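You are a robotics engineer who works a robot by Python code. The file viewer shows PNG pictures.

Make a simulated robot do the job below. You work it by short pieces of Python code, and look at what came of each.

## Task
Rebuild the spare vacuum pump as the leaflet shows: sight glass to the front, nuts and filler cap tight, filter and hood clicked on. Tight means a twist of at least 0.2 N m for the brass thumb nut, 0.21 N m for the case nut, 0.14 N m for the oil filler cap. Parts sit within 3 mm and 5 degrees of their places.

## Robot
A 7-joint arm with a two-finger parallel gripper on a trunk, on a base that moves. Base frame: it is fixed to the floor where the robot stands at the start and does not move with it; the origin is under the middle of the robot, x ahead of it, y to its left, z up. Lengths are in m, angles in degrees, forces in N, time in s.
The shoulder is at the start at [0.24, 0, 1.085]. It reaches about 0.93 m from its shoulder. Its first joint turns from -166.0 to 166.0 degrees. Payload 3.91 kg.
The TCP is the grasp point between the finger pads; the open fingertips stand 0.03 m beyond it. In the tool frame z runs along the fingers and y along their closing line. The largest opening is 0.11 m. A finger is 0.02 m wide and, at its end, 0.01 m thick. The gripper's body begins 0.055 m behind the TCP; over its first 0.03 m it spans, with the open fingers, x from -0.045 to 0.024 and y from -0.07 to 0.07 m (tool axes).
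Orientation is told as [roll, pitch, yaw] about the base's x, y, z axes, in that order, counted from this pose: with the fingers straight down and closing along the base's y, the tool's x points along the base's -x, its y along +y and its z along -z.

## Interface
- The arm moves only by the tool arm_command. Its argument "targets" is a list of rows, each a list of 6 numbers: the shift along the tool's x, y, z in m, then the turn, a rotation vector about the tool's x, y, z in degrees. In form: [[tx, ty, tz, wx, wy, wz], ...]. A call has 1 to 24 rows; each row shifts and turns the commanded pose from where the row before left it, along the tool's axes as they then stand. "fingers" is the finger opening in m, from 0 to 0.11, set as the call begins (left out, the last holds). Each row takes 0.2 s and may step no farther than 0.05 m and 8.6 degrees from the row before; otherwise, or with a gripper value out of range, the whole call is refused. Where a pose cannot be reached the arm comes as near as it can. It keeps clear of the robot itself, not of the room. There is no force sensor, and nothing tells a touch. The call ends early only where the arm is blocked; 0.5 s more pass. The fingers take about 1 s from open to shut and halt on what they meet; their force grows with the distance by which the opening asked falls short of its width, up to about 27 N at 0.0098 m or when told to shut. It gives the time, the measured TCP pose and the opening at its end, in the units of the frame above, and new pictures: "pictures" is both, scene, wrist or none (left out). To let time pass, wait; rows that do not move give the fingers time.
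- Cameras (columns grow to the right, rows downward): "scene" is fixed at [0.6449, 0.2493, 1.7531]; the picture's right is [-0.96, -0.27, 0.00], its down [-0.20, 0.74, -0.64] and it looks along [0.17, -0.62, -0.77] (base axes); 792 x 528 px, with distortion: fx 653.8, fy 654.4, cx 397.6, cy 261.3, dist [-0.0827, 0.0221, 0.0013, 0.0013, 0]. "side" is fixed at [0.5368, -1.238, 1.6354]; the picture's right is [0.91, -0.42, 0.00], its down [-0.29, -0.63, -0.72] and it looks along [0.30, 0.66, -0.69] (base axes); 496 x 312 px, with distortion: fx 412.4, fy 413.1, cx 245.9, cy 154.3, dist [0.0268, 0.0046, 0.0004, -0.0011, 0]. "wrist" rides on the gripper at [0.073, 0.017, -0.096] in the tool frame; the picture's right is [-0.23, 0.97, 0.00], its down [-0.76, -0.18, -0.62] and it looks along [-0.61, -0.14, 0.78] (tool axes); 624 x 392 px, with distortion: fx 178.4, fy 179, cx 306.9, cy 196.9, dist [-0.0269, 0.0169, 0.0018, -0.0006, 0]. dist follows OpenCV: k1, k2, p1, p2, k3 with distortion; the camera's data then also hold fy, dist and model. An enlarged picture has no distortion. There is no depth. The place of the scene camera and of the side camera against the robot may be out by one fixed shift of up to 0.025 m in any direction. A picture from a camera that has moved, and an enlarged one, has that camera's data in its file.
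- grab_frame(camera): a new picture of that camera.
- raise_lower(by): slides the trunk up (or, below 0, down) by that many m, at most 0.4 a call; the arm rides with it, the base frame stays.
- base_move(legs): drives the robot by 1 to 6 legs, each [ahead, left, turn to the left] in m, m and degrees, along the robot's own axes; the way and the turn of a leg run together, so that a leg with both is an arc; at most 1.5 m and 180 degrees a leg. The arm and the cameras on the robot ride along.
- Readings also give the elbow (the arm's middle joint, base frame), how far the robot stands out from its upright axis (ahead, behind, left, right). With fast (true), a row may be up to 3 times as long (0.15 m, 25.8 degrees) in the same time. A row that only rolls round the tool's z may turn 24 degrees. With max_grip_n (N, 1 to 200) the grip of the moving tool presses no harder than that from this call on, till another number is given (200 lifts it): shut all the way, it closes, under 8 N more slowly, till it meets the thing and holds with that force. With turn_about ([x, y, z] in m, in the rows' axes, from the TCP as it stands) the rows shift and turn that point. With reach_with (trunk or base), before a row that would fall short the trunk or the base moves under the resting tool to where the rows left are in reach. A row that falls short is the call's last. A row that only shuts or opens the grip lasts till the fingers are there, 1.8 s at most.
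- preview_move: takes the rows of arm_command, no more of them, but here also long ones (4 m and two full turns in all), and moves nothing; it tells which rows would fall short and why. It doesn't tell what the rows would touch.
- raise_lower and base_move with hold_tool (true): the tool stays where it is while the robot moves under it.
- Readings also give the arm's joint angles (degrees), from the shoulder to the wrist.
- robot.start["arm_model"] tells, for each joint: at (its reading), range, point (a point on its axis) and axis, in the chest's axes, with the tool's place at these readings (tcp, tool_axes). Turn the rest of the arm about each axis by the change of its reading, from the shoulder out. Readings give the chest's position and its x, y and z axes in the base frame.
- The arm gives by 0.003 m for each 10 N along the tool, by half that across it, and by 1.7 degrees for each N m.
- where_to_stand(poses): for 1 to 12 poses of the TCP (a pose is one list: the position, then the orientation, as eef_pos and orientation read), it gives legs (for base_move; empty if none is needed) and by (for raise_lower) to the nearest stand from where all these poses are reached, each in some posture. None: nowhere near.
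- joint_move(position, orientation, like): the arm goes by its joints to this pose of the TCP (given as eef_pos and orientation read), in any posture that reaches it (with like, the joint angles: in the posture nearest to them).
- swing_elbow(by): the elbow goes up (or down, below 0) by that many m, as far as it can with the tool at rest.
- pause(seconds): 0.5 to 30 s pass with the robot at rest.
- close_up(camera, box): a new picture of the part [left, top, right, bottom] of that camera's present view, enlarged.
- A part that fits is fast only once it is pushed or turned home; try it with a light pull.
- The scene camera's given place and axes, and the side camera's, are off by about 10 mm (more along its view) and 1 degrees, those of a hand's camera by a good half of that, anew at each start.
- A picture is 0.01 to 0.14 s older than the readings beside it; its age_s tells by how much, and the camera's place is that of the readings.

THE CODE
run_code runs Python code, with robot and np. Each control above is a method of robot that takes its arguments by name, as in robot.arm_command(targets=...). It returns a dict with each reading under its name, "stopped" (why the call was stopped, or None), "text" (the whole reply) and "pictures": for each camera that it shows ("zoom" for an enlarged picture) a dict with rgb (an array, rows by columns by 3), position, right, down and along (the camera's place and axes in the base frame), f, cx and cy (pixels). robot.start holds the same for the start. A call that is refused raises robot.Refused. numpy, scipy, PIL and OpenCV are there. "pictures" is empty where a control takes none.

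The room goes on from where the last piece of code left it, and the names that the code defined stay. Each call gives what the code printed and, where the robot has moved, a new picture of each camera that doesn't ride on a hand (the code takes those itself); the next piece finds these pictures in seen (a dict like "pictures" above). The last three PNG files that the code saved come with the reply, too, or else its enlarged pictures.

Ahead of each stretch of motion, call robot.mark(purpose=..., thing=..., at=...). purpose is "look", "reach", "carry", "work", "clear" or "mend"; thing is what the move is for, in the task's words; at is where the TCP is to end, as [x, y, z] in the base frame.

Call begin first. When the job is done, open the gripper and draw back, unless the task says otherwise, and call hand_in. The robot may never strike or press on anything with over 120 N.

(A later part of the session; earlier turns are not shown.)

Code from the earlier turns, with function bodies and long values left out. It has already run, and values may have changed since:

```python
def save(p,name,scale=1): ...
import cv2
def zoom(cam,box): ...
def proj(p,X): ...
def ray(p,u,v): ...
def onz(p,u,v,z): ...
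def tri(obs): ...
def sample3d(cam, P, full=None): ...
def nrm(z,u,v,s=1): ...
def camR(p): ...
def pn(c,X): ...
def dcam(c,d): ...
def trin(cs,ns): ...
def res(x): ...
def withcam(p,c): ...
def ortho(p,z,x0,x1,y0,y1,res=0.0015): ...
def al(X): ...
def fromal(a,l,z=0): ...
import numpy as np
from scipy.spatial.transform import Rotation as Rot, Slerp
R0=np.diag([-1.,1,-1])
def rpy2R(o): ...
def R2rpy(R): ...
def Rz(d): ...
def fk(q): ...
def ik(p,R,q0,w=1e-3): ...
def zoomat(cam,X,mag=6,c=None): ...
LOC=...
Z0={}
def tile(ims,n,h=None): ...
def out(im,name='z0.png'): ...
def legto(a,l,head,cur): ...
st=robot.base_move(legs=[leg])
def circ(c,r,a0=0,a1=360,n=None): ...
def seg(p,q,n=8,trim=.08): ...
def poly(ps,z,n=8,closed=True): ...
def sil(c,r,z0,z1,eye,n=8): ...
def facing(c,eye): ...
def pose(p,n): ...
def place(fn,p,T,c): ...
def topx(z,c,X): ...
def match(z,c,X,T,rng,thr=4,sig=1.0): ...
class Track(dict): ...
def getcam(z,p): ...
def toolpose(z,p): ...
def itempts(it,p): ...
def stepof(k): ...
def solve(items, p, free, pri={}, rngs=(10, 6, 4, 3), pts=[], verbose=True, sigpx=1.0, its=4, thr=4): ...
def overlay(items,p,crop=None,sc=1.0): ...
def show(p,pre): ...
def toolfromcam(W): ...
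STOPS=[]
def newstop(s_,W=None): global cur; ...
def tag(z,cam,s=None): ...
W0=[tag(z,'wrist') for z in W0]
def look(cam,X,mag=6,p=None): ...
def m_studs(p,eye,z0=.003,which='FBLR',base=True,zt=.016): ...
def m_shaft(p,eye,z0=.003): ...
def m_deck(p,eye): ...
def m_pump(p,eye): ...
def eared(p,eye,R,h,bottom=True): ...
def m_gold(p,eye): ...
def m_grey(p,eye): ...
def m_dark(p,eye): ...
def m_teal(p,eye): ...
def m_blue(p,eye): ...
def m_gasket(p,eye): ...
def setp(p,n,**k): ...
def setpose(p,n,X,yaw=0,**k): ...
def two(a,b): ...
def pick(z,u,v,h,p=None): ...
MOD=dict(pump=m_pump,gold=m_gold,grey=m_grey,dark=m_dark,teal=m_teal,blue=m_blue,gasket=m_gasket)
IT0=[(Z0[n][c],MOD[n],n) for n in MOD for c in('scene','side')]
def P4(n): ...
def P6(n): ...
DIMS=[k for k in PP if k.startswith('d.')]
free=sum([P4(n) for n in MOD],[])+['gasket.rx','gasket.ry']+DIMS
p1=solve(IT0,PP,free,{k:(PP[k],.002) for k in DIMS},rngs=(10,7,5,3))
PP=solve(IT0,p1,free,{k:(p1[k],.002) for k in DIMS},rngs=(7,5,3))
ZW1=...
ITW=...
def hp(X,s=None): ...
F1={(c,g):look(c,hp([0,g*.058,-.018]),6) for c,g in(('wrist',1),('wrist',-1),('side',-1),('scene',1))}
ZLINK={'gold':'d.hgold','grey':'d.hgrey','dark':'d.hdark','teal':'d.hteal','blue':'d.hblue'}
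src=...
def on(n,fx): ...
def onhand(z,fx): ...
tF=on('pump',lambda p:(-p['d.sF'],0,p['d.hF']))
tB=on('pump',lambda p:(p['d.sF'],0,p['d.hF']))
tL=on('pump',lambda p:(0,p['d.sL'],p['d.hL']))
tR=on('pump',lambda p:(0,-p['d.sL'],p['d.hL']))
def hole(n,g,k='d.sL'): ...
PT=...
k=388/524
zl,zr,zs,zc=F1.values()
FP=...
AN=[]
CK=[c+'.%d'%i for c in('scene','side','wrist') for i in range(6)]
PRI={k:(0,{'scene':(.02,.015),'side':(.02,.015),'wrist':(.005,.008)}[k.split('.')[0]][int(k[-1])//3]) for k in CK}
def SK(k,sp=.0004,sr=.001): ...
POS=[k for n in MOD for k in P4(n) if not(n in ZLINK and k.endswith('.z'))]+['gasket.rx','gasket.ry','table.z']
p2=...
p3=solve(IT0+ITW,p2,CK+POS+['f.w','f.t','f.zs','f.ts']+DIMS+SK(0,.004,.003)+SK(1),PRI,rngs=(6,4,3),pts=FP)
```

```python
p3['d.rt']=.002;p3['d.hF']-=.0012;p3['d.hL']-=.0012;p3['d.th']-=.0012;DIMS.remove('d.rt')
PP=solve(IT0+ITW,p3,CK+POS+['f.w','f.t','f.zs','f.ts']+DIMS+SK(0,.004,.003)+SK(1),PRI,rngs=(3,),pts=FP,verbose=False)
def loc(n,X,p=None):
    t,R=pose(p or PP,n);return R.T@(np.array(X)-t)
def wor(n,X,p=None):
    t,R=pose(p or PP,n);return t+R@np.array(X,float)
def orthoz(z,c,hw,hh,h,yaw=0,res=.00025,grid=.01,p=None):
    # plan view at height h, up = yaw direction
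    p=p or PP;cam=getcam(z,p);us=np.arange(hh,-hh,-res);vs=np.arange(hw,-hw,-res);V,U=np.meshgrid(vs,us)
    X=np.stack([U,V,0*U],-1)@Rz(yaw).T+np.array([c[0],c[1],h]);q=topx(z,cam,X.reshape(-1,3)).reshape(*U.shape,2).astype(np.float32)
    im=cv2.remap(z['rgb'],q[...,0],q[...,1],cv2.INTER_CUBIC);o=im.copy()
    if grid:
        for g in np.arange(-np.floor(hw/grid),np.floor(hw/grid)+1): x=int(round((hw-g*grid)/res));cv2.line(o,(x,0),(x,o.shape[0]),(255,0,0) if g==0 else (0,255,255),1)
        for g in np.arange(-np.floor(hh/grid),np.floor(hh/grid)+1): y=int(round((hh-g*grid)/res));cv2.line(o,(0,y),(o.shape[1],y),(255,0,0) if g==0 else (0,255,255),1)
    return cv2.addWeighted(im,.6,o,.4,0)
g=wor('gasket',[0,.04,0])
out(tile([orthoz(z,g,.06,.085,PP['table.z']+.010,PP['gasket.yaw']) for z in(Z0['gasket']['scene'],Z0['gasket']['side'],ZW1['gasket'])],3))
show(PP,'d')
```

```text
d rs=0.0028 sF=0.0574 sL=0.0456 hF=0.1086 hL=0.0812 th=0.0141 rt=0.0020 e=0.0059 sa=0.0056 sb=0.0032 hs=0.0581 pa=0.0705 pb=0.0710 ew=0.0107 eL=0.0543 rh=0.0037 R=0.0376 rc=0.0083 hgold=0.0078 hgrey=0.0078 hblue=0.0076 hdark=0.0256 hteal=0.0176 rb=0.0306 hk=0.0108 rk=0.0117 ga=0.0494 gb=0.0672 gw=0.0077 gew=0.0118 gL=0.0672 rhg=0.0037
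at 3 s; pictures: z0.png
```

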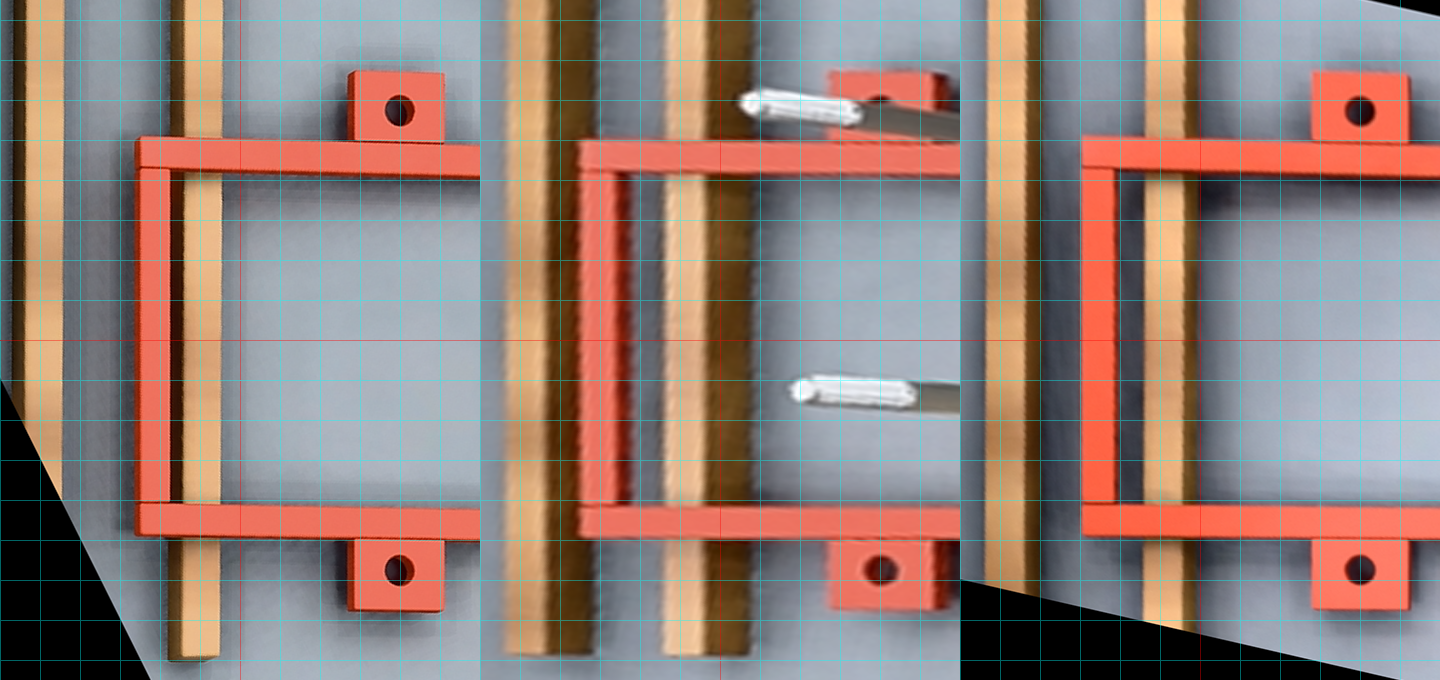

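```python
open('lib3.py','w').write('''
def P2T(P): return np.array(P[:3],float),rpy2R(P[3:])
def mkpath(P0,wps,v=.045,w=8.,wz=16.,blend=.04,ease=True):
    # P = x,y,z,roll,pitch,yaw(unwrapped); a waypoint may carry a 7th number: its own step per row
    Ps=[np.array(P0,float)]+[np.array(q[:6],float) for q in wps];vs=[q[6] if len(q)>6 else v for q in wps]
    dense=[Ps[0]];dv=[vs[0]]
    def add(q,vv): dense.append(q);dv.append(vv)
    for i in range(1,len(Ps)):
        a=dense[-1];b=Ps[i]
        if i<len(Ps)-1 and blend>0:
            c=Ps[i+1];l1=np.linalg.norm((b-Ps[i-1])[:3]);l2=np.linalg.norm((c-b)[:3]);r=min(blend,l1*.45,l2*.45)
            b1=b+(Ps[i-1]-b)*r/max(l1,1e-9);b2=b+(c-b)*r/max(l2,1e-9)
            for t in np.linspace(0,1,41)[1:]: add(a+t*(b1-a),vs[i-1])
            for t in np.linspace(0,1,21)[1:]: add((1-t)**2*b1+2*t*(1-t)*b+t*t*b2,vs[i-1]*(1-t)+vs[i]*t)
        else:
            for t in np.linspace(0,1,41)[1:]: add(a+t*(b-a),vs[i-1])
    dense=np.array(dense);d=np.diff(dense,axis=0)
    dt=np.maximum(np.linalg.norm(d[:,:3],axis=1)/np.array(dv[1:]),np.linalg.norm(d[:,3:],axis=1)/w)+1e-9
    T=np.r_[0,np.cumsum(dt)];L=T[-1]
    if ease and L>2:
        n=int(np.ceil(L+1));u=np.r_[.5,np.ones(n-2),.5];ts=np.cumsum(u)/u.sum()*L
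    else:
        n=max(1,int(np.ceil(L)));ts=np.arange(1,n+1)/n*L
    return np.stack([np.interp(ts,T,dense[:,j]) for j in range(6)],1)
def torows(P0,path):
    t,R=P2T(P0);rows=[]
    for q in path:
        t2,R2=P2T(q);rows.append([float(x) for x in np.r_[R.T@(t2-t),Rot.from_matrix(R.T@R2).as_rotvec(degrees=True)]]);t,R=t2,R2
    return rows
def meas(s=None):
    t,R=(s or cur)['tool'];o=R2rpy(R);o[2]+=360*np.round((CMD[5]-o[2])/360);return np.r_[t,o]
def report(r):
    m=meas();print('t=%.1f'%r['time_s'],'stopped:',r['stopped'],'| meas',np.round(m[:3],4),np.round(m[3:],2),'| meas-cmd mm',np.round((m-CMD)[:3]*1e3,1),np.round((m-CMD)[3:],2),'| gap',r['finger_gap'],'| q',r['joint angles'],'| chest',r['chest position'])
def run(path,fingers=None,quiet=False,**kw):
    global CMD,st
    path=np.array(path,float);n=int(np.ceil(len(path)/24));first=True
    for part in np.array_split(path,n):
        a=dict(kw)
        if first and fingers is not None: a['fingers']=float(fingers)
        first=False
        st=robot.arm_command(targets=torows(CMD,part),**a);CMD=part[-1].copy()
        if st['stopped']: print(st['text']);break
    newstop(st);cur['cmd']=CMD.copy()
    if not quiet or st['stopped']: report(st)
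    return st
def go(wps,fingers=None,v=.045,w=8.,blend=.04,ease=True,hold=0,**kw):
    path=mkpath(CMD,wps,v,w,blend=blend,ease=ease)
    if hold: path=np.vstack([path]+[path[-1]]*hold)
    return run(path,fingers,**kw)
def grip(f,**kw): return run([CMD],f,**kw)
def pv(wps,**k):
    path=mkpath(CMD,wps,**k);idx=np.unique(np.r_[np.linspace(0,len(path)-1,min(len(path),24)).round().astype(int)])
    print(len(path),'rows;',robot.preview_move(targets=torows(CMD,path[idx]))['text'])
def mark(purpose,thing,P): robot.mark(purpose=purpose,thing=thing,at=[round(float(x),4) for x in P[:3]])
def handP(t,Rh,yaw_near=None):
    o=Rot.from_matrix(Rh).as_euler('xyz',degrees=True);y=CMD[5] if yaw_near is None else yaw_near;o[2]+=360*np.round((y-o[2])/360);return np.r_[t,o]
def up(P,dz,v=None):
    q=np.array(P[:6],float);q[2]+=dz
    return q if v is None else np.r_[q,v]
''')
exec(open('lib3.py').read())
CMD=np.zeros(6);CMD=meas();print(CMD)
def gasket_grasp(p):
    t,R=pose(p,'gasket');return handP(t+R@np.array([0,.031,-.006+.03]),R@Rz(90),80)
G=gasket_grasp(PP);print(G)
wps=[up(G,.16)-[0,0,0,0,0,8],up(G,.045)]
pv(wps)
mark('reach','red gasket',G)
go(wps)
ZG={c:look(c,wor('gasket',[0,0,.01]),m) for c,m in(('wrist',2.4),('scene',4),('side',4))}
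out(tile(overlay([(z,m_gasket,'gasket') for z in ZG.values()],PP),3,420))
```

```text
[  0.7518  -0.3841   1.1519  -0.0368   0.0061 -10.592 ]
[ 0.8101 -0.2017  0.8193 -0.0409 -5.011  79.2886]
14 rows; every row is in reach
t=6.5 stopped: None | meas [ 0.8093 -0.2019  0.8636] [-0.01 -4.95 79.2 ] | meas-cmd mm [-0.8 -0.2 -0.7] [ 0.04  0.06 -0.09] | gap 0.1099 | q [-96.3, 97.1, 96.9, 125.4, 92.7, 82.6, 61.0] | chest [0.3491, -0.3583, 1.0867]
at 7 s; pictures: scene, side, z0.png
```

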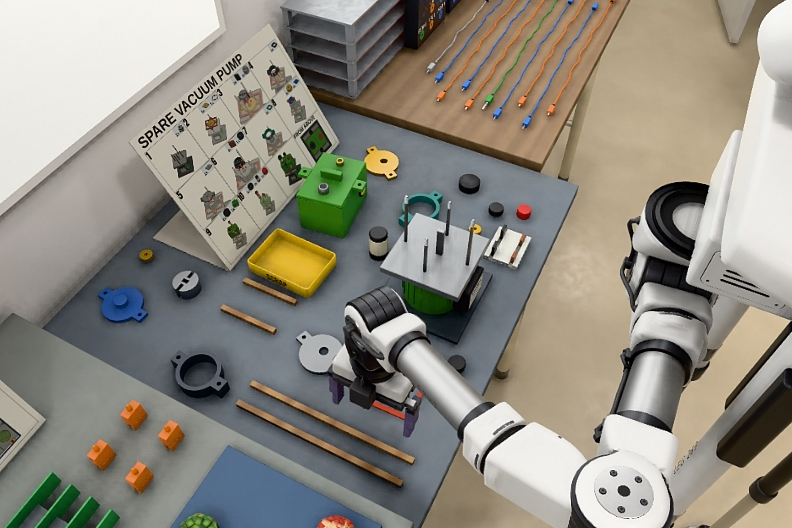

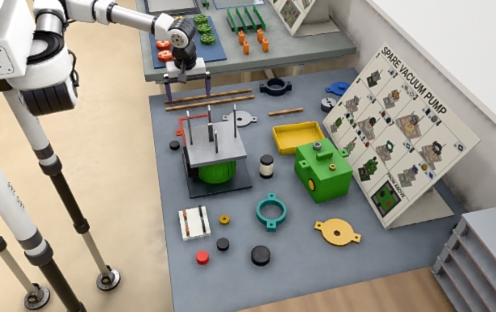

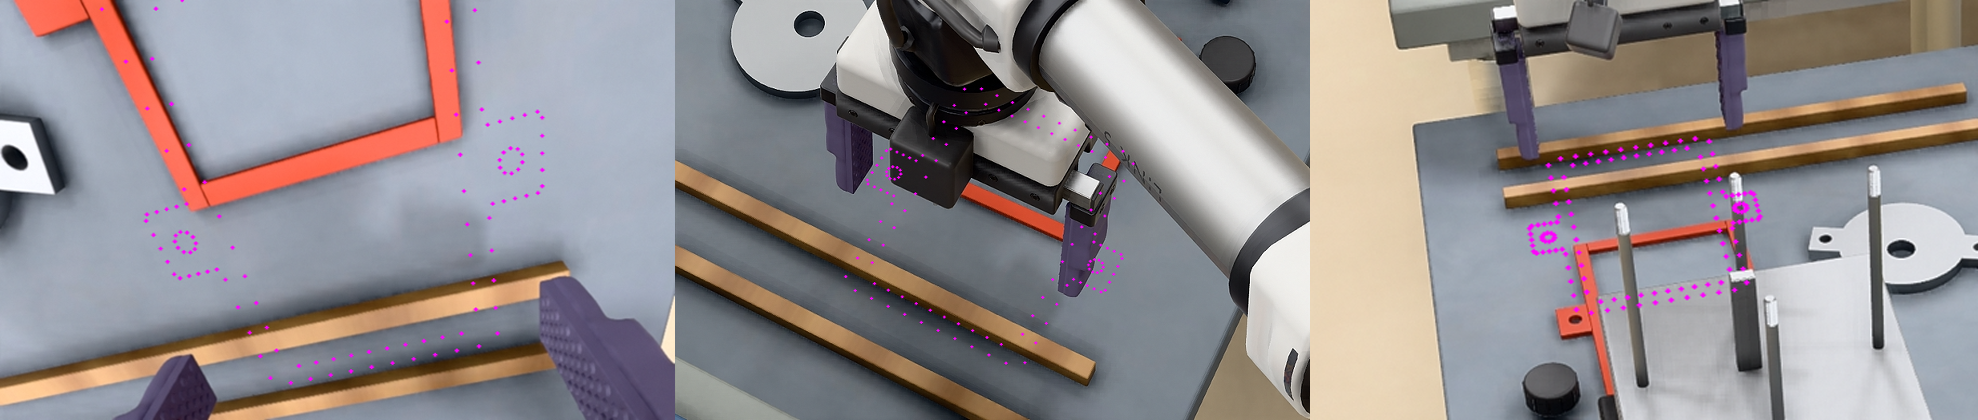

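```python
W=cur['W'];save(W,'z0.png',2)
ZG={c:look(c,wor('gasket',[0,-.075,.0]),m) for c,m in(('wrist',2.2),('scene',4),('side',4))}
out(tile(list(ZG.values()),3,420),'z1.png')
```

```text
at 7 s; pictures: z0.png, z1.png
```

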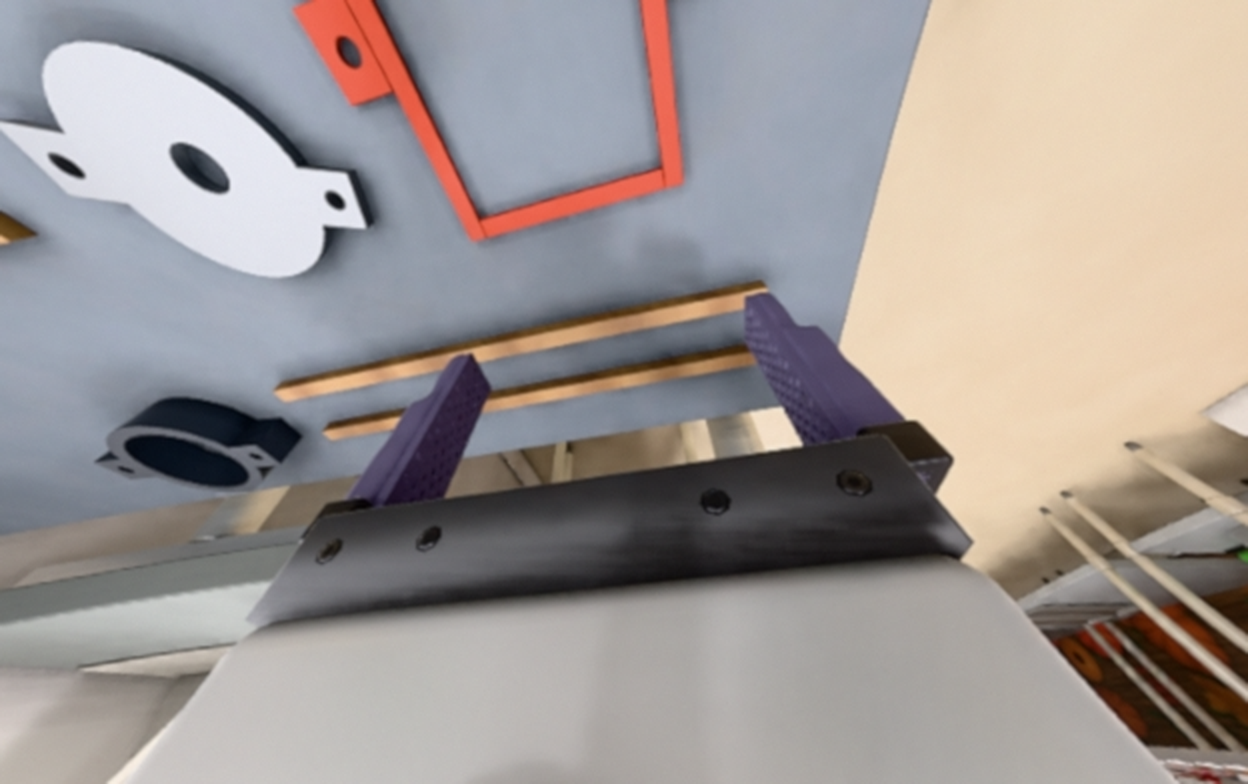

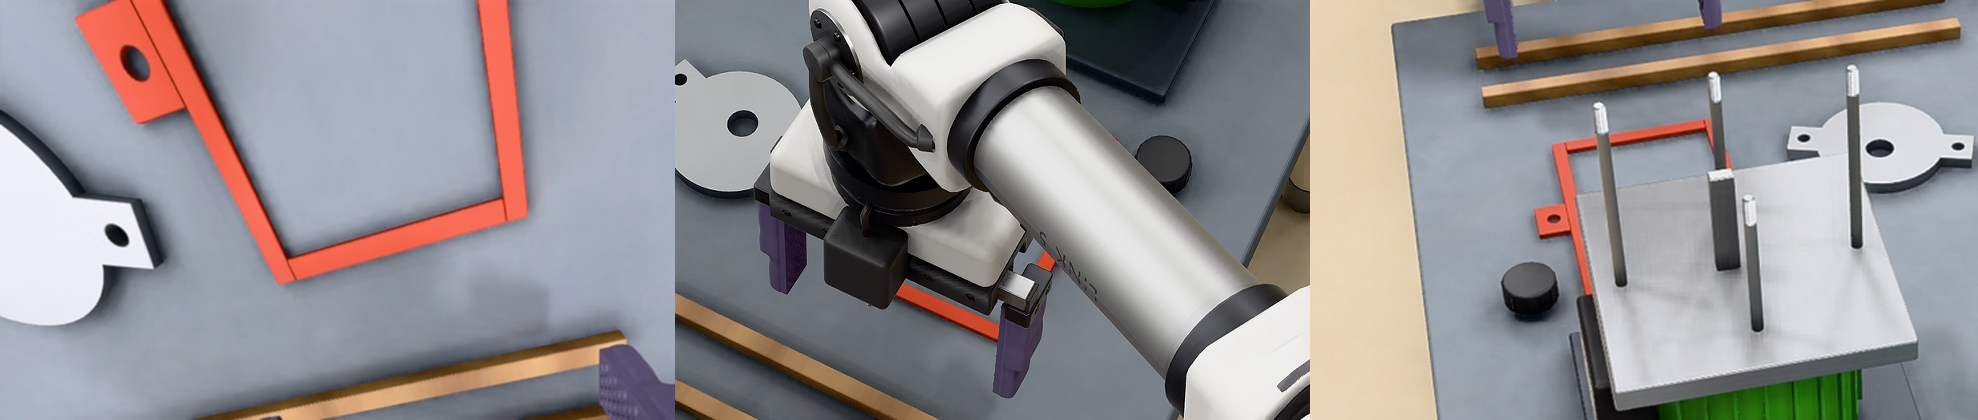

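```python
src=open('models.py').read()+'''
def rbox(lo,hi,r,eye,skip_top=True,n=8,zmax=None,only=None):
    lo=np.array(lo,float)+r;hi=np.array(hi,float)-r;b=[lo,hi];o=[];c=(lo+hi)/2
    for ax in range(3):
        i,j=[k for k in range(3) if k!=ax]
        for si in(0,1):
            for sj in(0,1):
                p=np.zeros(3);p[i]=b[si][i];p[j]=b[sj][j];q=p.copy();p[ax]=lo[ax];q[ax]=hi[ax]
                if skip_top and ax!=2 and p[2]==hi[2]: continue
                vi=(eye[i]-p[i])*(2*si-1)>0;vj=(eye[j]-p[j])*(2*sj-1)>0
                nn=np.cross(q-p,eye-p);nn/=np.linalg.norm(nn)
                if nn[i]*(2*si-1)+nn[j]*(2*sj-1)<0: nn=-nn
                X,T=seg(p+r*nn,q+r*nn,n)
                if vi==vj or (only and ax not in only): X=eye+(eye-X)
                o.append((X,T))
    return o
def mk_finger(gap,sides=(1,-1)):
    def f(p,eye):
        o=[];w,t,r=p['f.w'],p['f.t'],p['f.r']
        for g in sides:
            y=sorted([g*gap/2,g*(gap/2+t)]);o+=rbox([-w,y[0],-.03],[w,y[1],-.010],r,eye,n=6)
        return o
    return f
'''
open('models.py','w').write(src);exec(src)
setpose(PP,'h_f',[0,0,0]);setp(PP,'f',w=.0100,t=.0095,r=.0015)
z=ZG['wrist'];k=388/420
a=pick(z,135*k,63*k,.7866);b=pick(z,283*k,283*k,.7866);c=pick(z,527*k,215*k,.7866);d=b-c;yaw=np.degrees(np.arctan2(d[1],d[0]));print(yaw,np.linalg.norm(d))
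setpose(PP,'gasket2',a-Rz(yaw)@[.0575,0,0],yaw);PP['d.hg']=.004;ZLINK['gasket2']='d.hg'
s2=cur
ZW2={n:look('wrist',wor(n,[0,0,0]),m) for n,m in(('grey',2.6),('dark',5))}
F2={(c,g):look(c,hp([0,g*.058,-.018]),6) for c,g in(('side',0),('scene',1),('scene',-1))}
ITG=[(ZG['wrist'],m_gasket,'gasket2'),(ZG['side'],m_gasket,'gasket2')]
p4=solve(ITG,PP,['gasket2.x','gasket2.y','gasket2.yaw'],rngs=(12,8,5))
ITW2=[(ZW2[n],MOD[n],n) for n in ZW2]
ITF=[(zl,mk_finger(.11,(1,)),'h_f'),(zr,mk_finger(.11,(-1,)),'h_f'),(zs,mk_finger(.11,(-1,)),'h_f'),(zc,mk_finger(.11,(1,)),'h_f'),(F2['side',0],mk_finger(.11),'h_f'),(F2['scene',1],mk_finger(.11,(1,)),'h_f'),(F2['scene',-1],mk_finger(.11,(-1,)),'h_f')]
out(tile(overlay(ITG+ITW2,p4),2,400),'z0.png');out(tile(overlay(ITF,p4,crop=40,sc=2),7,300),'z1.png')
```

```text
-9.832664995841695 0.0942584161570771
fit 57:0.87 93:1.77 | pts
at 7 s; pictures: z0.png
```

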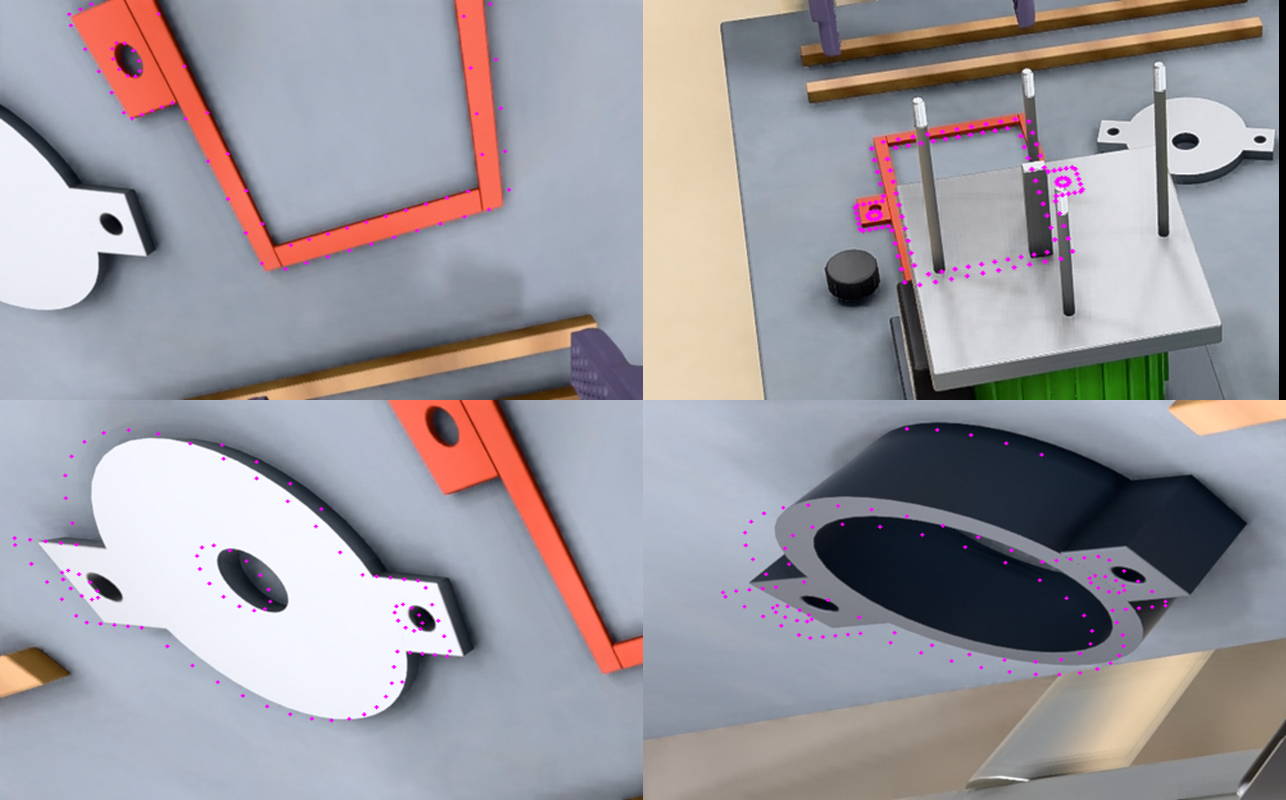

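```python
k=388/400
PT2=[(ZW2['grey'],hole('grey',-1),104*k,187*k,2),(ZW2['grey'],hole('grey',1),421*k,218*k,2),(ZW2['dark'],hole('dark',-1),177*k,203*k,2),(ZW2['dark'],hole('dark',1),485*k,174*k,2),
(ZG['wrist'],hole('gasket2',1,'d.sF'),128*k,60*k,2),(ZG['wrist'],on('gasket2',lambda p:(-p['d.ga'],p['d.gb'],0)),502*k,205*k,3),(ZG['side'],hole('gasket2',-1,'d.sF'),(875-643)*312/400,209*312/400,2)]
G2=['gasket2.x','gasket2.y','gasket2.yaw']
p5=solve([],p4,CK+POS+G2+['f.zs','f.ts','d.sF','d.sL','d.hF','d.hL']+SK(0,.004,.003)+SK(1)+SK(2),PRI,rngs=(5,),pts=PT+PT2+FP+AN,its=10,verbose=False)
print([np.round(r,1).tolist() for r in solve.stats[:29]])
PRI.update({'f.w':(.010,.0005),'f.t':(.0095,.001),'f.r':(.0015,.0007)})
ALLIT=IT0+ITW+ITW2+ITG
FREE=CK+POS+G2+['f.w','f.t','f.r']+DIMS+SK(0,.004,.003)+SK(1)+SK(2)
p5=solve(ALLIT,p5,FREE+['f.zs','f.ts'],PRI,rngs=(6,4,3),pts=FP)
for n in['d','scene','side','wrist','f','s0','s1','s2','table','pump','gasket2']: show(p5,n)
out(tile(overlay(ITF,p5,crop=40,sc=2),4,400),'z1.png')
```

```text
[[-1.1, 0.3], [-0.2, 1.3], [-0.1, 1.5], [0.5, 0.3], [1.0, 0.1], [0.8, -1.3], [0.8, 0.2], [-0.2, -1.1], [0.5, -0.1], [-0.2, 1.3], [-0.2, -0.1], [-0.4, 0.7], [-0.2, -0.9], [0.7, 0.3], [-1.0, 0.1], [0.1, 0.3], [-0.7, -0.1], [0.1, 0.1], [0.6, -0.2], [-0.7, 2.0], [0.8, 3.6], [-3.1, 0.6], [-3.1, -4.3], [2.8, -3.8], [5.4, 1.4], [-0.5, -4.2], [-5.6, -6.8], [-0.8, 2.1], [-1.6, -3.3]]
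fit 200:0.31 195:0.26 95:0.20 102:0.17 98:0.20 93:0.30 97:0.18 111:0.21 83:0.23 107:0.12 104:0.17 67:0.26 130:0.10 107:0.11 199:0.29 130:0.19 98:0.23 94:0.17 70:0.15 97:0.14 97:0.21 107:0.35 63:0.07 84:1.41 | pts [[-3.9, 0.9], [-3.8, -4.3], [2.0, -2.8], [4.5, 2.1], [-0.7, -4.7], [-7.3, -2.5], [-1.5, 1.3], [-0.5, -0.7]]
d rs=0.0028 sF=0.0580 sL=0.0460 hF=0.1098 hL=0.0820 th=0.0146 rt=0.0020 e=0.0060 sa=0.0057 sb=0.0032 hs=0.0585 pa=0.0712 pb=0.0717 ew=0.0108 eL=0.0549 rh=0.0037 R=0.0380 rc=0.0084 hgold=0.0079 hgrey=0.0078 hblue=0.0075 hdark=0.0257 hteal=0.0179 rb=0.0309 hk=0.0109 rk=0.0118 ga=0.0499 gb=0.0679 gw=0.0078 gew=0.0119 gL=0.0680 rhg=0.0038 hg=0.0040
scene 0=0.0092 1=-0.0170 2=-0.0064 3=0.0018 4=0.0066 5=0.0054
side 0=-0.0016 1=-0.0168 2=-0.0125 3=-0.0040 4=0.0058 5=0.0078
wrist 0=0.0009 1=0.0033 2=-0.0001 3=0.0030 4=-0.0006 5=-0.0029
f w=0.0100 t=0.0108 zs=-0.0041 ts=0.0115 r=0.0015
s0 0=-0.0009 1=-0.0002 2=0.0008 3=-0.0003 4=0.0002 5=0.0017
s1 0=-0.0001 1=0.0001 2=-0.0002 3=0.0008 4=-0.0001 5=0.0004
s2 0=0.0001 1=-0.0000 2=0.0002 3=-0.0001 4=-0.0006 5=-0.0005
table z=0.7783
pump x=0.7853 y=-0.4898 z=0.8955 yaw=-10.85
gasket2 x=0.7976 y=-0.3052 z=0.7866 yaw=-9.79
at 7 s; pictures: z1.png
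```

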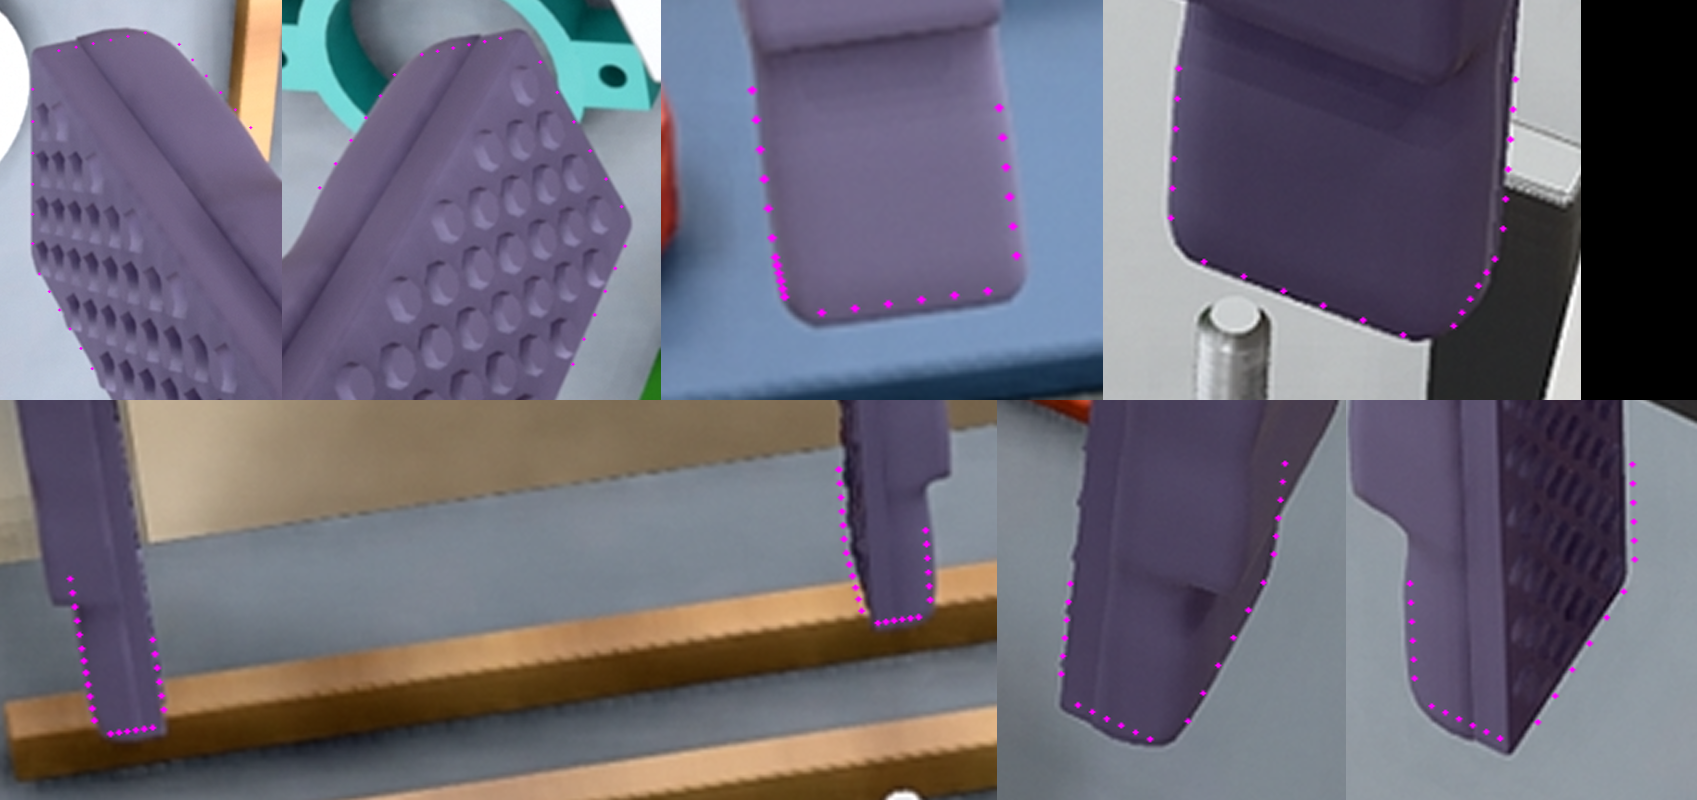

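```python
ALLIT=IT0+ITW+ITW2+ITG[:1]+ITF
PP=solve(ALLIT,p5,FREE,PRI,rngs=(7,5,3))
for n in['d','scene','side','wrist','f','s0','s1','s2','table','pump','gasket2']: show(PP,n)
out(tile(overlay(ITF,PP,crop=40,sc=2),7,240),'z1.png')
print(al(wor('gasket2',[0,0,0])),al(wor('pump',[0,0,0])))
```

```text
fit 199:0.34 196:0.20 95:0.21 102:0.18 98:0.18 93:0.26 97:0.17 111:0.23 83:0.25 107:0.12 104:0.18 68:0.25 130:0.10 106:0.14 200:0.27 130:0.17 98:0.22 94:0.18 69:0.14 97:0.15 97:0.26 107:0.35 63:0.09 24:0.74 23:0.34 24:0.24 24:0.21 47:0.50 23:0.33 24:0.33 | pts 
d rs=0.0028 sF=0.0579 sL=0.0459 hF=0.1093 hL=0.0816 th=0.0143 rt=0.0020 e=0.0060 sa=0.0056 sb=0.0032 hs=0.0583 pa=0.0710 pb=0.0715 ew=0.0108 eL=0.0547 rh=0.0037 R=0.0379 rc=0.0083 hgold=0.0079 hgrey=0.0079 hblue=0.0075 hdark=0.0256 hteal=0.0179 rb=0.0308 hk=0.0109 rk=0.0118 ga=0.0497 gb=0.0677 gw=0.0077 gew=0.0119 gL=0.0677 rhg=0.0038 hg=0.0040
scene 0=0.0104 1=-0.0178 2=-0.0078 3=0.0010 4=0.0069 5=0.0038
side 0=-0.0016 1=-0.0145 2=-0.0131 3=-0.0033 4=0.0067 5=0.0068
wrist 0=0.0007 1=0.0035 2=-0.0013 3=0.0032 4=0.0002 5=-0.0016
f w=0.0102 t=0.0109 zs=-0.0041 ts=0.0115 r=0.0022
s0 0=0.0001 1=-0.0010 2=0.0002 3=-0.0001 4=-0.0002 5=0.0018
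s1 0=-0.0001 1=0.0001 2=-0.0003 3=0.0009 4=-0.0001 5=0.0003
s2 0=0.0001 1=-0.0001 2=0.0003 3=-0.0001 4=-0.0009 5=-0.0004
table z=0.7804
pump x=0.7847 y=-0.4894 z=0.8972 yaw=-10.92
gasket2 x=0.7973 y=-0.3053 z=0.7866 yaw=-9.81
[ 0.8404 -0.1505  0.7844] [ 0.8625 -0.3337  0.8972]
at 7 s; pictures: z1.png
```

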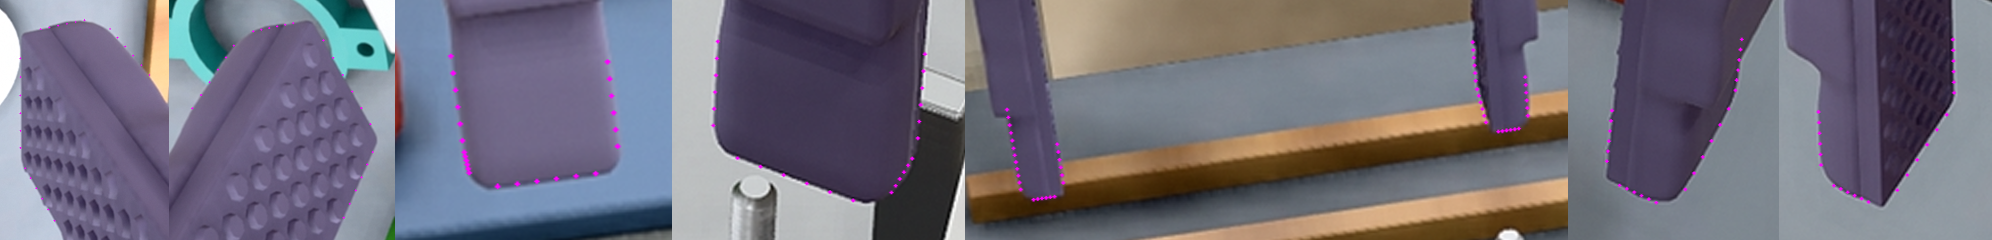

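```python
def graspP(n,off,dyaw,ztip,near=None,p=None):
    p=p or PP;t=wor(n,[off[0],off[1],0],p);y=p[n+'.yaw']+dyaw;near=CMD[5] if near is None else near;y+=360*np.round((near-y)/360)
    return np.array([t[0],t[1],ztip+.03,0,0,y])
def cmdfor(P):
    # command that makes the measured pose P, given the last standing error
    return np.array(P[:6])-(meas()-CMD)
G=graspP('gasket2',(0,.040),90,PP['table.z']+.003);print(G)
mark('reach','red gasket',G)
go([up(cmdfor(G),.035),up(cmdfor(G),0,.015)],v=.03)
ZG3=[look('wrist',wor('gasket2',[0,.02,0]),1.5)]+[look('wrist',wor('gasket2',[g*.05,.025,0]),3.5) for g in(1,-1)]
F3=[look('side',hp([0,0,-.02]),6),look('scene',hp([0,.058,-.02]),6),look('scene',hp([0,-.058,-.02]),6)]
out(tile(overlay([(z,m_gasket,'gasket2') for z in ZG3+F3]+[(z,mk_finger(.11),'h_f') for z in ZG3+F3],PP),3,400))
```

```text
[ 0.8041 -0.2659  0.8134  0.      0.     80.1899]
t=8.4 stopped: None | meas [ 0.8059 -0.2653  0.8132] [-0.08  0.1  80.34] | meas-cmd mm [ 1.   0.4 -0.9] [-0.05  0.15  0.06] | gap 0.1099 | q [-90.8, 90.9, 102.6, 127.7, 97.1, 79.4, 51.6] | chest [0.349, -0.3594, 1.0899]
at 8 s; pictures: scene, side, z0.png
```

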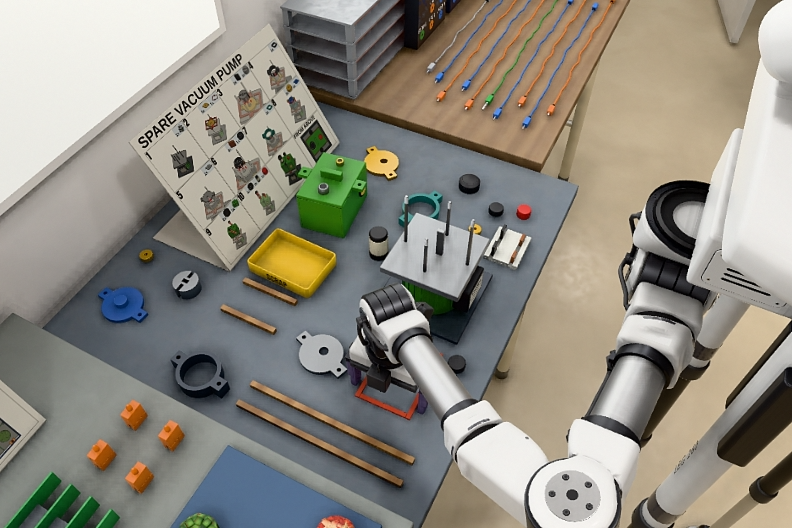

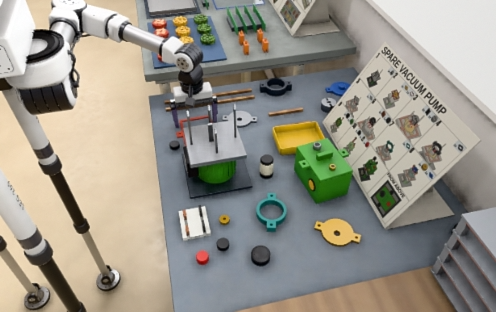

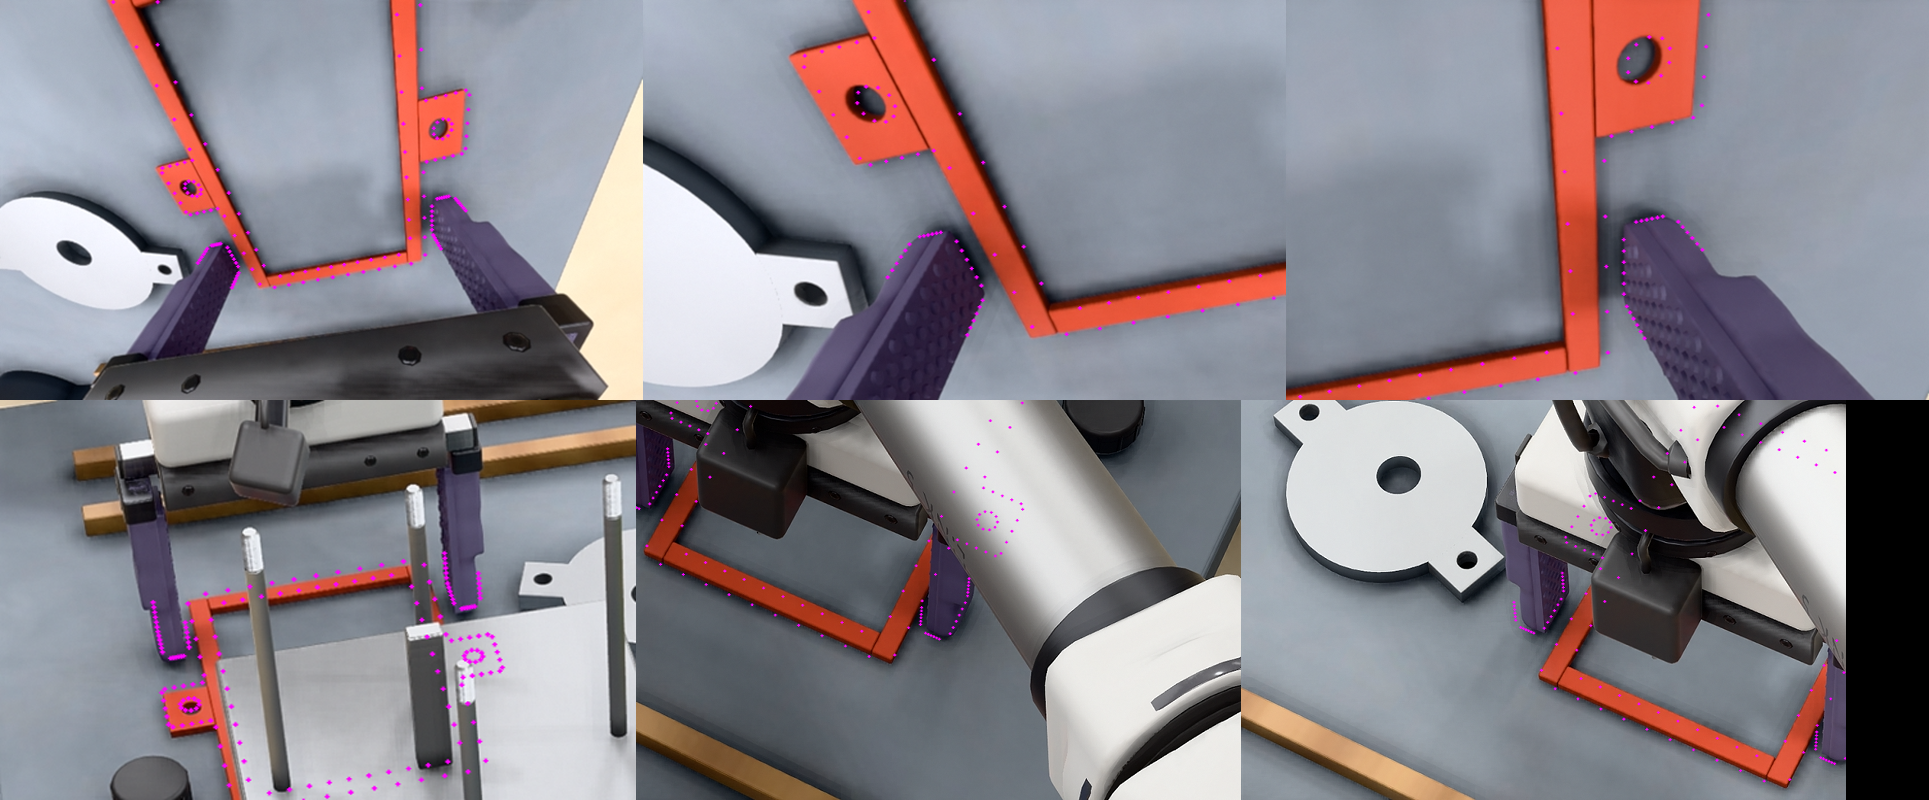

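```python
s3=cur
ZW3=look('wrist',wor('grey',[0,0,0]),3.5)
IT3=[(z,m_gasket,'gasket2') for z in ZG3[1:]]+[(ZW3,m_grey,'grey'),(F3[0],mk_finger(.11),'h_f'),(F3[1],mk_finger(.11,(1,)),'h_f'),(F3[2],mk_finger(.11,(-1,)),'h_f')]
def SKs(ks): return sum([SK(k,.0008,.002) for k in ks],[])
p6=solve(IT3,PP,SKs([3]),PRI,rngs=(12,8,5,3))
ALLIT+=IT3
FREE0=CK+POS+G2+['f.w','f.t','f.r']+DIMS
PP=solve(ALLIT,p6,FREE0+SKs([0,1,2,3]),PRI,rngs=(4,3),verbose=False)
for n in['d','scene','side','wrist','f','s0','s1','s2','s3','table','pump','gasket2']: show(PP,n)
def true(s=None,p=None):
    s=s or cur;t,R=toolpose(tag({},'wrist',s),p or PP);o=R2rpy(R);o[2]+=360*np.round((s.get('cmd',CMD)[5]-o[2])/360);return np.r_[t,o]
for s_ in STOPS[2:]:
    d=true(s_)-s_['cmd'];print('true-cmd',np.round(d[:3]*1e3,1),np.round(d[3:],2),' read-true',np.round((s_['read'][0]-true(s_)[:3])*1e3,1),' cam-true',np.round((s_['tool'][0]-true(s_)[:3])*1e3,1))
out(np.zeros((4,4,3),np.uint8))
```

```text
fit 25:0.54 38:4.23 96:0.40 45:0.64 20:0.77 23:0.28 | pts 
d rs=0.0028 sF=0.0578 sL=0.0459 hF=0.1092 hL=0.0816 th=0.0142 rt=0.0020 e=0.0060 sa=0.0057 sb=0.0032 hs=0.0583 pa=0.0710 pb=0.0715 ew=0.0108 eL=0.0547 rh=0.0037 R=0.0379 rc=0.0083 hgold=0.0079 hgrey=0.0078 hblue=0.0077 hdark=0.0257 hteal=0.0178 rb=0.0308 hk=0.0109 rk=0.0118 ga=0.0497 gb=0.0676 gw=0.0077 gew=0.0119 gL=0.0676 rhg=0.0038 hg=0.0040
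scene 0=0.0104 1=-0.0180 2=-0.0083 3=0.0015 4=0.0062 5=0.0039
side 0=-0.0015 1=-0.0128 2=-0.0142 3=-0.0031 4=0.0058 5=0.0068
wrist 0=0.0008 1=0.0035 2=-0.0012 3=0.0031 4=-0.0006 5=-0.0021
f w=0.0102 t=0.0109 zs=-0.0041 ts=0.0115 r=0.0022
s0 0=0.0003 1=-0.0002 2=0.0000 3=-0.0004 4=-0.0000 5=0.0015
s1 0=0.0002 1=0.0005 2=-0.0006 3=0.0017 4=-0.0003 5=0.0000
s2 0=0.0007 1=0.0004 2=0.0005 3=-0.0003 4=-0.0016 5=-0.0005
s3 0=-0.0013 1=-0.0007 2=0.0000 3=0.0001 4=0.0009 5=-0.0006
table z=0.7807
pump x=0.7852 y=-0.4886 z=0.8972 yaw=-10.91
gasket2 x=0.7980 y=-0.3047 z=0.7866 yaw=-9.81
true-cmd [-0.   0.2 -0.2] [-0.06  0.06 -0.11]  read-true [-0.3 -0.3 -0.4]  cam-true [-0.7 -0.4 -0.5]
true-cmd [-0.2 -0.3 -0.9] [0.   0.16 0.03]  read-true [ 0.  -1.4 -1. ]  cam-true [ 1.3  0.7 -0. ]
at 8 s; pictures: none, as the robot has not moved
```

```python
print(['%d:%.2f'%(len(r),np.median(np.abs(r))) for r in solve.stats[-6:]])
setpose(PP,'gasket3',wor('gasket2',[0,0,0]),PP['gasket2.yaw'],rx=0,ry=0)
ITg=[(z,m_gasket,'gasket3') for z in ZG3]
p7=solve(ITg,PP,P6('gasket3'),rngs=(12,8,5,3));show(p7,'gasket3')
out(tile(overlay(IT3[:2],PP)+overlay(ITg[1:],p7),2,400))
```

```text
['20:0.20', '17:0.54', '95:0.41', '46:0.61', '19:0.17', '24:0.33']
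fit 105:0.23 51:0.17 42:0.15 | pts 
gasket3 x=0.7976 y=-0.3069 z=0.7847 yaw=-9.99 rx=-0.30 ry=0.02
at 8 s; pictures: z0.png
```

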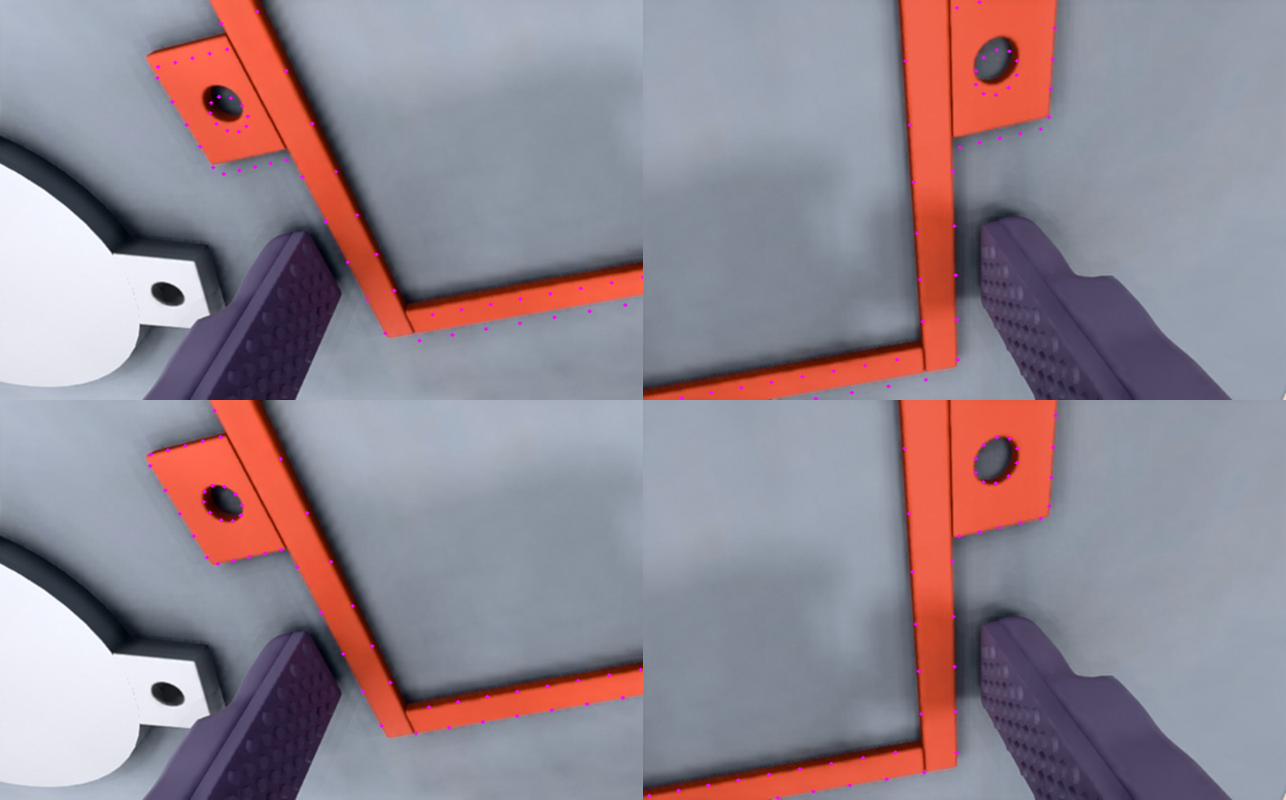

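```python
PP=p7;ALLIT=[it for it in ALLIT if not any(it is j for j in IT3[:2])]
def newstop(s_,W=None):
    global cur
    W=W or robot.grab_frame(camera='wrist')['pictures']['wrist']
    tc=toolfromcam(W);rd=(np.array(s_['eef_pos']),rpy2R(s_['orientation']))
    avg=((tc[0]+rd[0])/2,Rot.from_matrix([tc[1],rd[1]]).mean().as_matrix())
    cur=dict(k=len(STOPS),tool=P2T(CMD),avg=avg,read=rd,camtool=tc,gap=s_['finger_gap'],W=W,q=s_['joint angles'],st={k:v for k,v in s_.items() if k!='pictures'});STOPS.append(cur);return cur
def meas(s=None):
    s=s or cur;t,R=s.get('avg',s['tool']);o=R2rpy(R);o[2]+=360*np.round((s.get('cmd',CMD)[5]-o[2])/360);return np.r_[t,o]
G=CMD.copy();G[2]-=.0024
go([G])
grip(0,max_grip_n=20)
def inhand(n,hn,p=None,s=None):
    p=p or PP;t,R=pose(p,n);tt,Rt=toolpose(tag({},'wrist',s),p);Rh=Rt@R0.T;o=Rot.from_matrix(Rh.T@R).as_euler('xyz',degrees=True)
    setpose(p,hn,Rh.T@(t-tt),o[2],rx=o[0],ry=o[1])
inhand('gasket3','h_gasket')
Zh=[look('wrist',wor('gasket3',[0,.02,0]),1.5)]+[look('wrist',wor('gasket3',[g*.05,.025,0]),3.5) for g in(1,-1)]
ITh=[(z,m_gasket,'h_gasket') for z in Zh]
PP=solve(ITh,PP,P6('h_gasket'),rngs=(12,8,5,3));show(PP,'h_gasket')
out(tile(overlay(ITh,PP),3,330))
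```

```text
t=8.9 stopped: None | meas [ 0.8051 -0.2663  0.8111] [-0.14  0.05 80.39] | meas-cmd mm [ 0.2 -0.6 -0.7] [-0.11  0.11  0.11] | gap 0.1099 | q [-90.8, 90.8, 102.8, 127.6, 97.4, 79.3, 51.6] | chest [0.349, -0.3593, 1.0899]
t=10.5 stopped: None | meas [ 0.8052 -0.2664  0.8111] [-0.14  0.06 80.39] | meas-cmd mm [ 0.3 -0.7 -0.7] [-0.11  0.11  0.11] | gap 0.0994 | q [-90.8, 90.8, 102.8, 127.6, 97.4, 79.3, 51.6] | chest [0.349, -0.3593, 1.0899]
fit 105:0.18 51:0.18 40:0.12 | pts 
h_gasket x=-0.0414 y=0.0000 z=-0.0268 yaw=-90.29 rx=-0.23 ry=0.14
at 11 s; pictures: scene, side, z0.png
```

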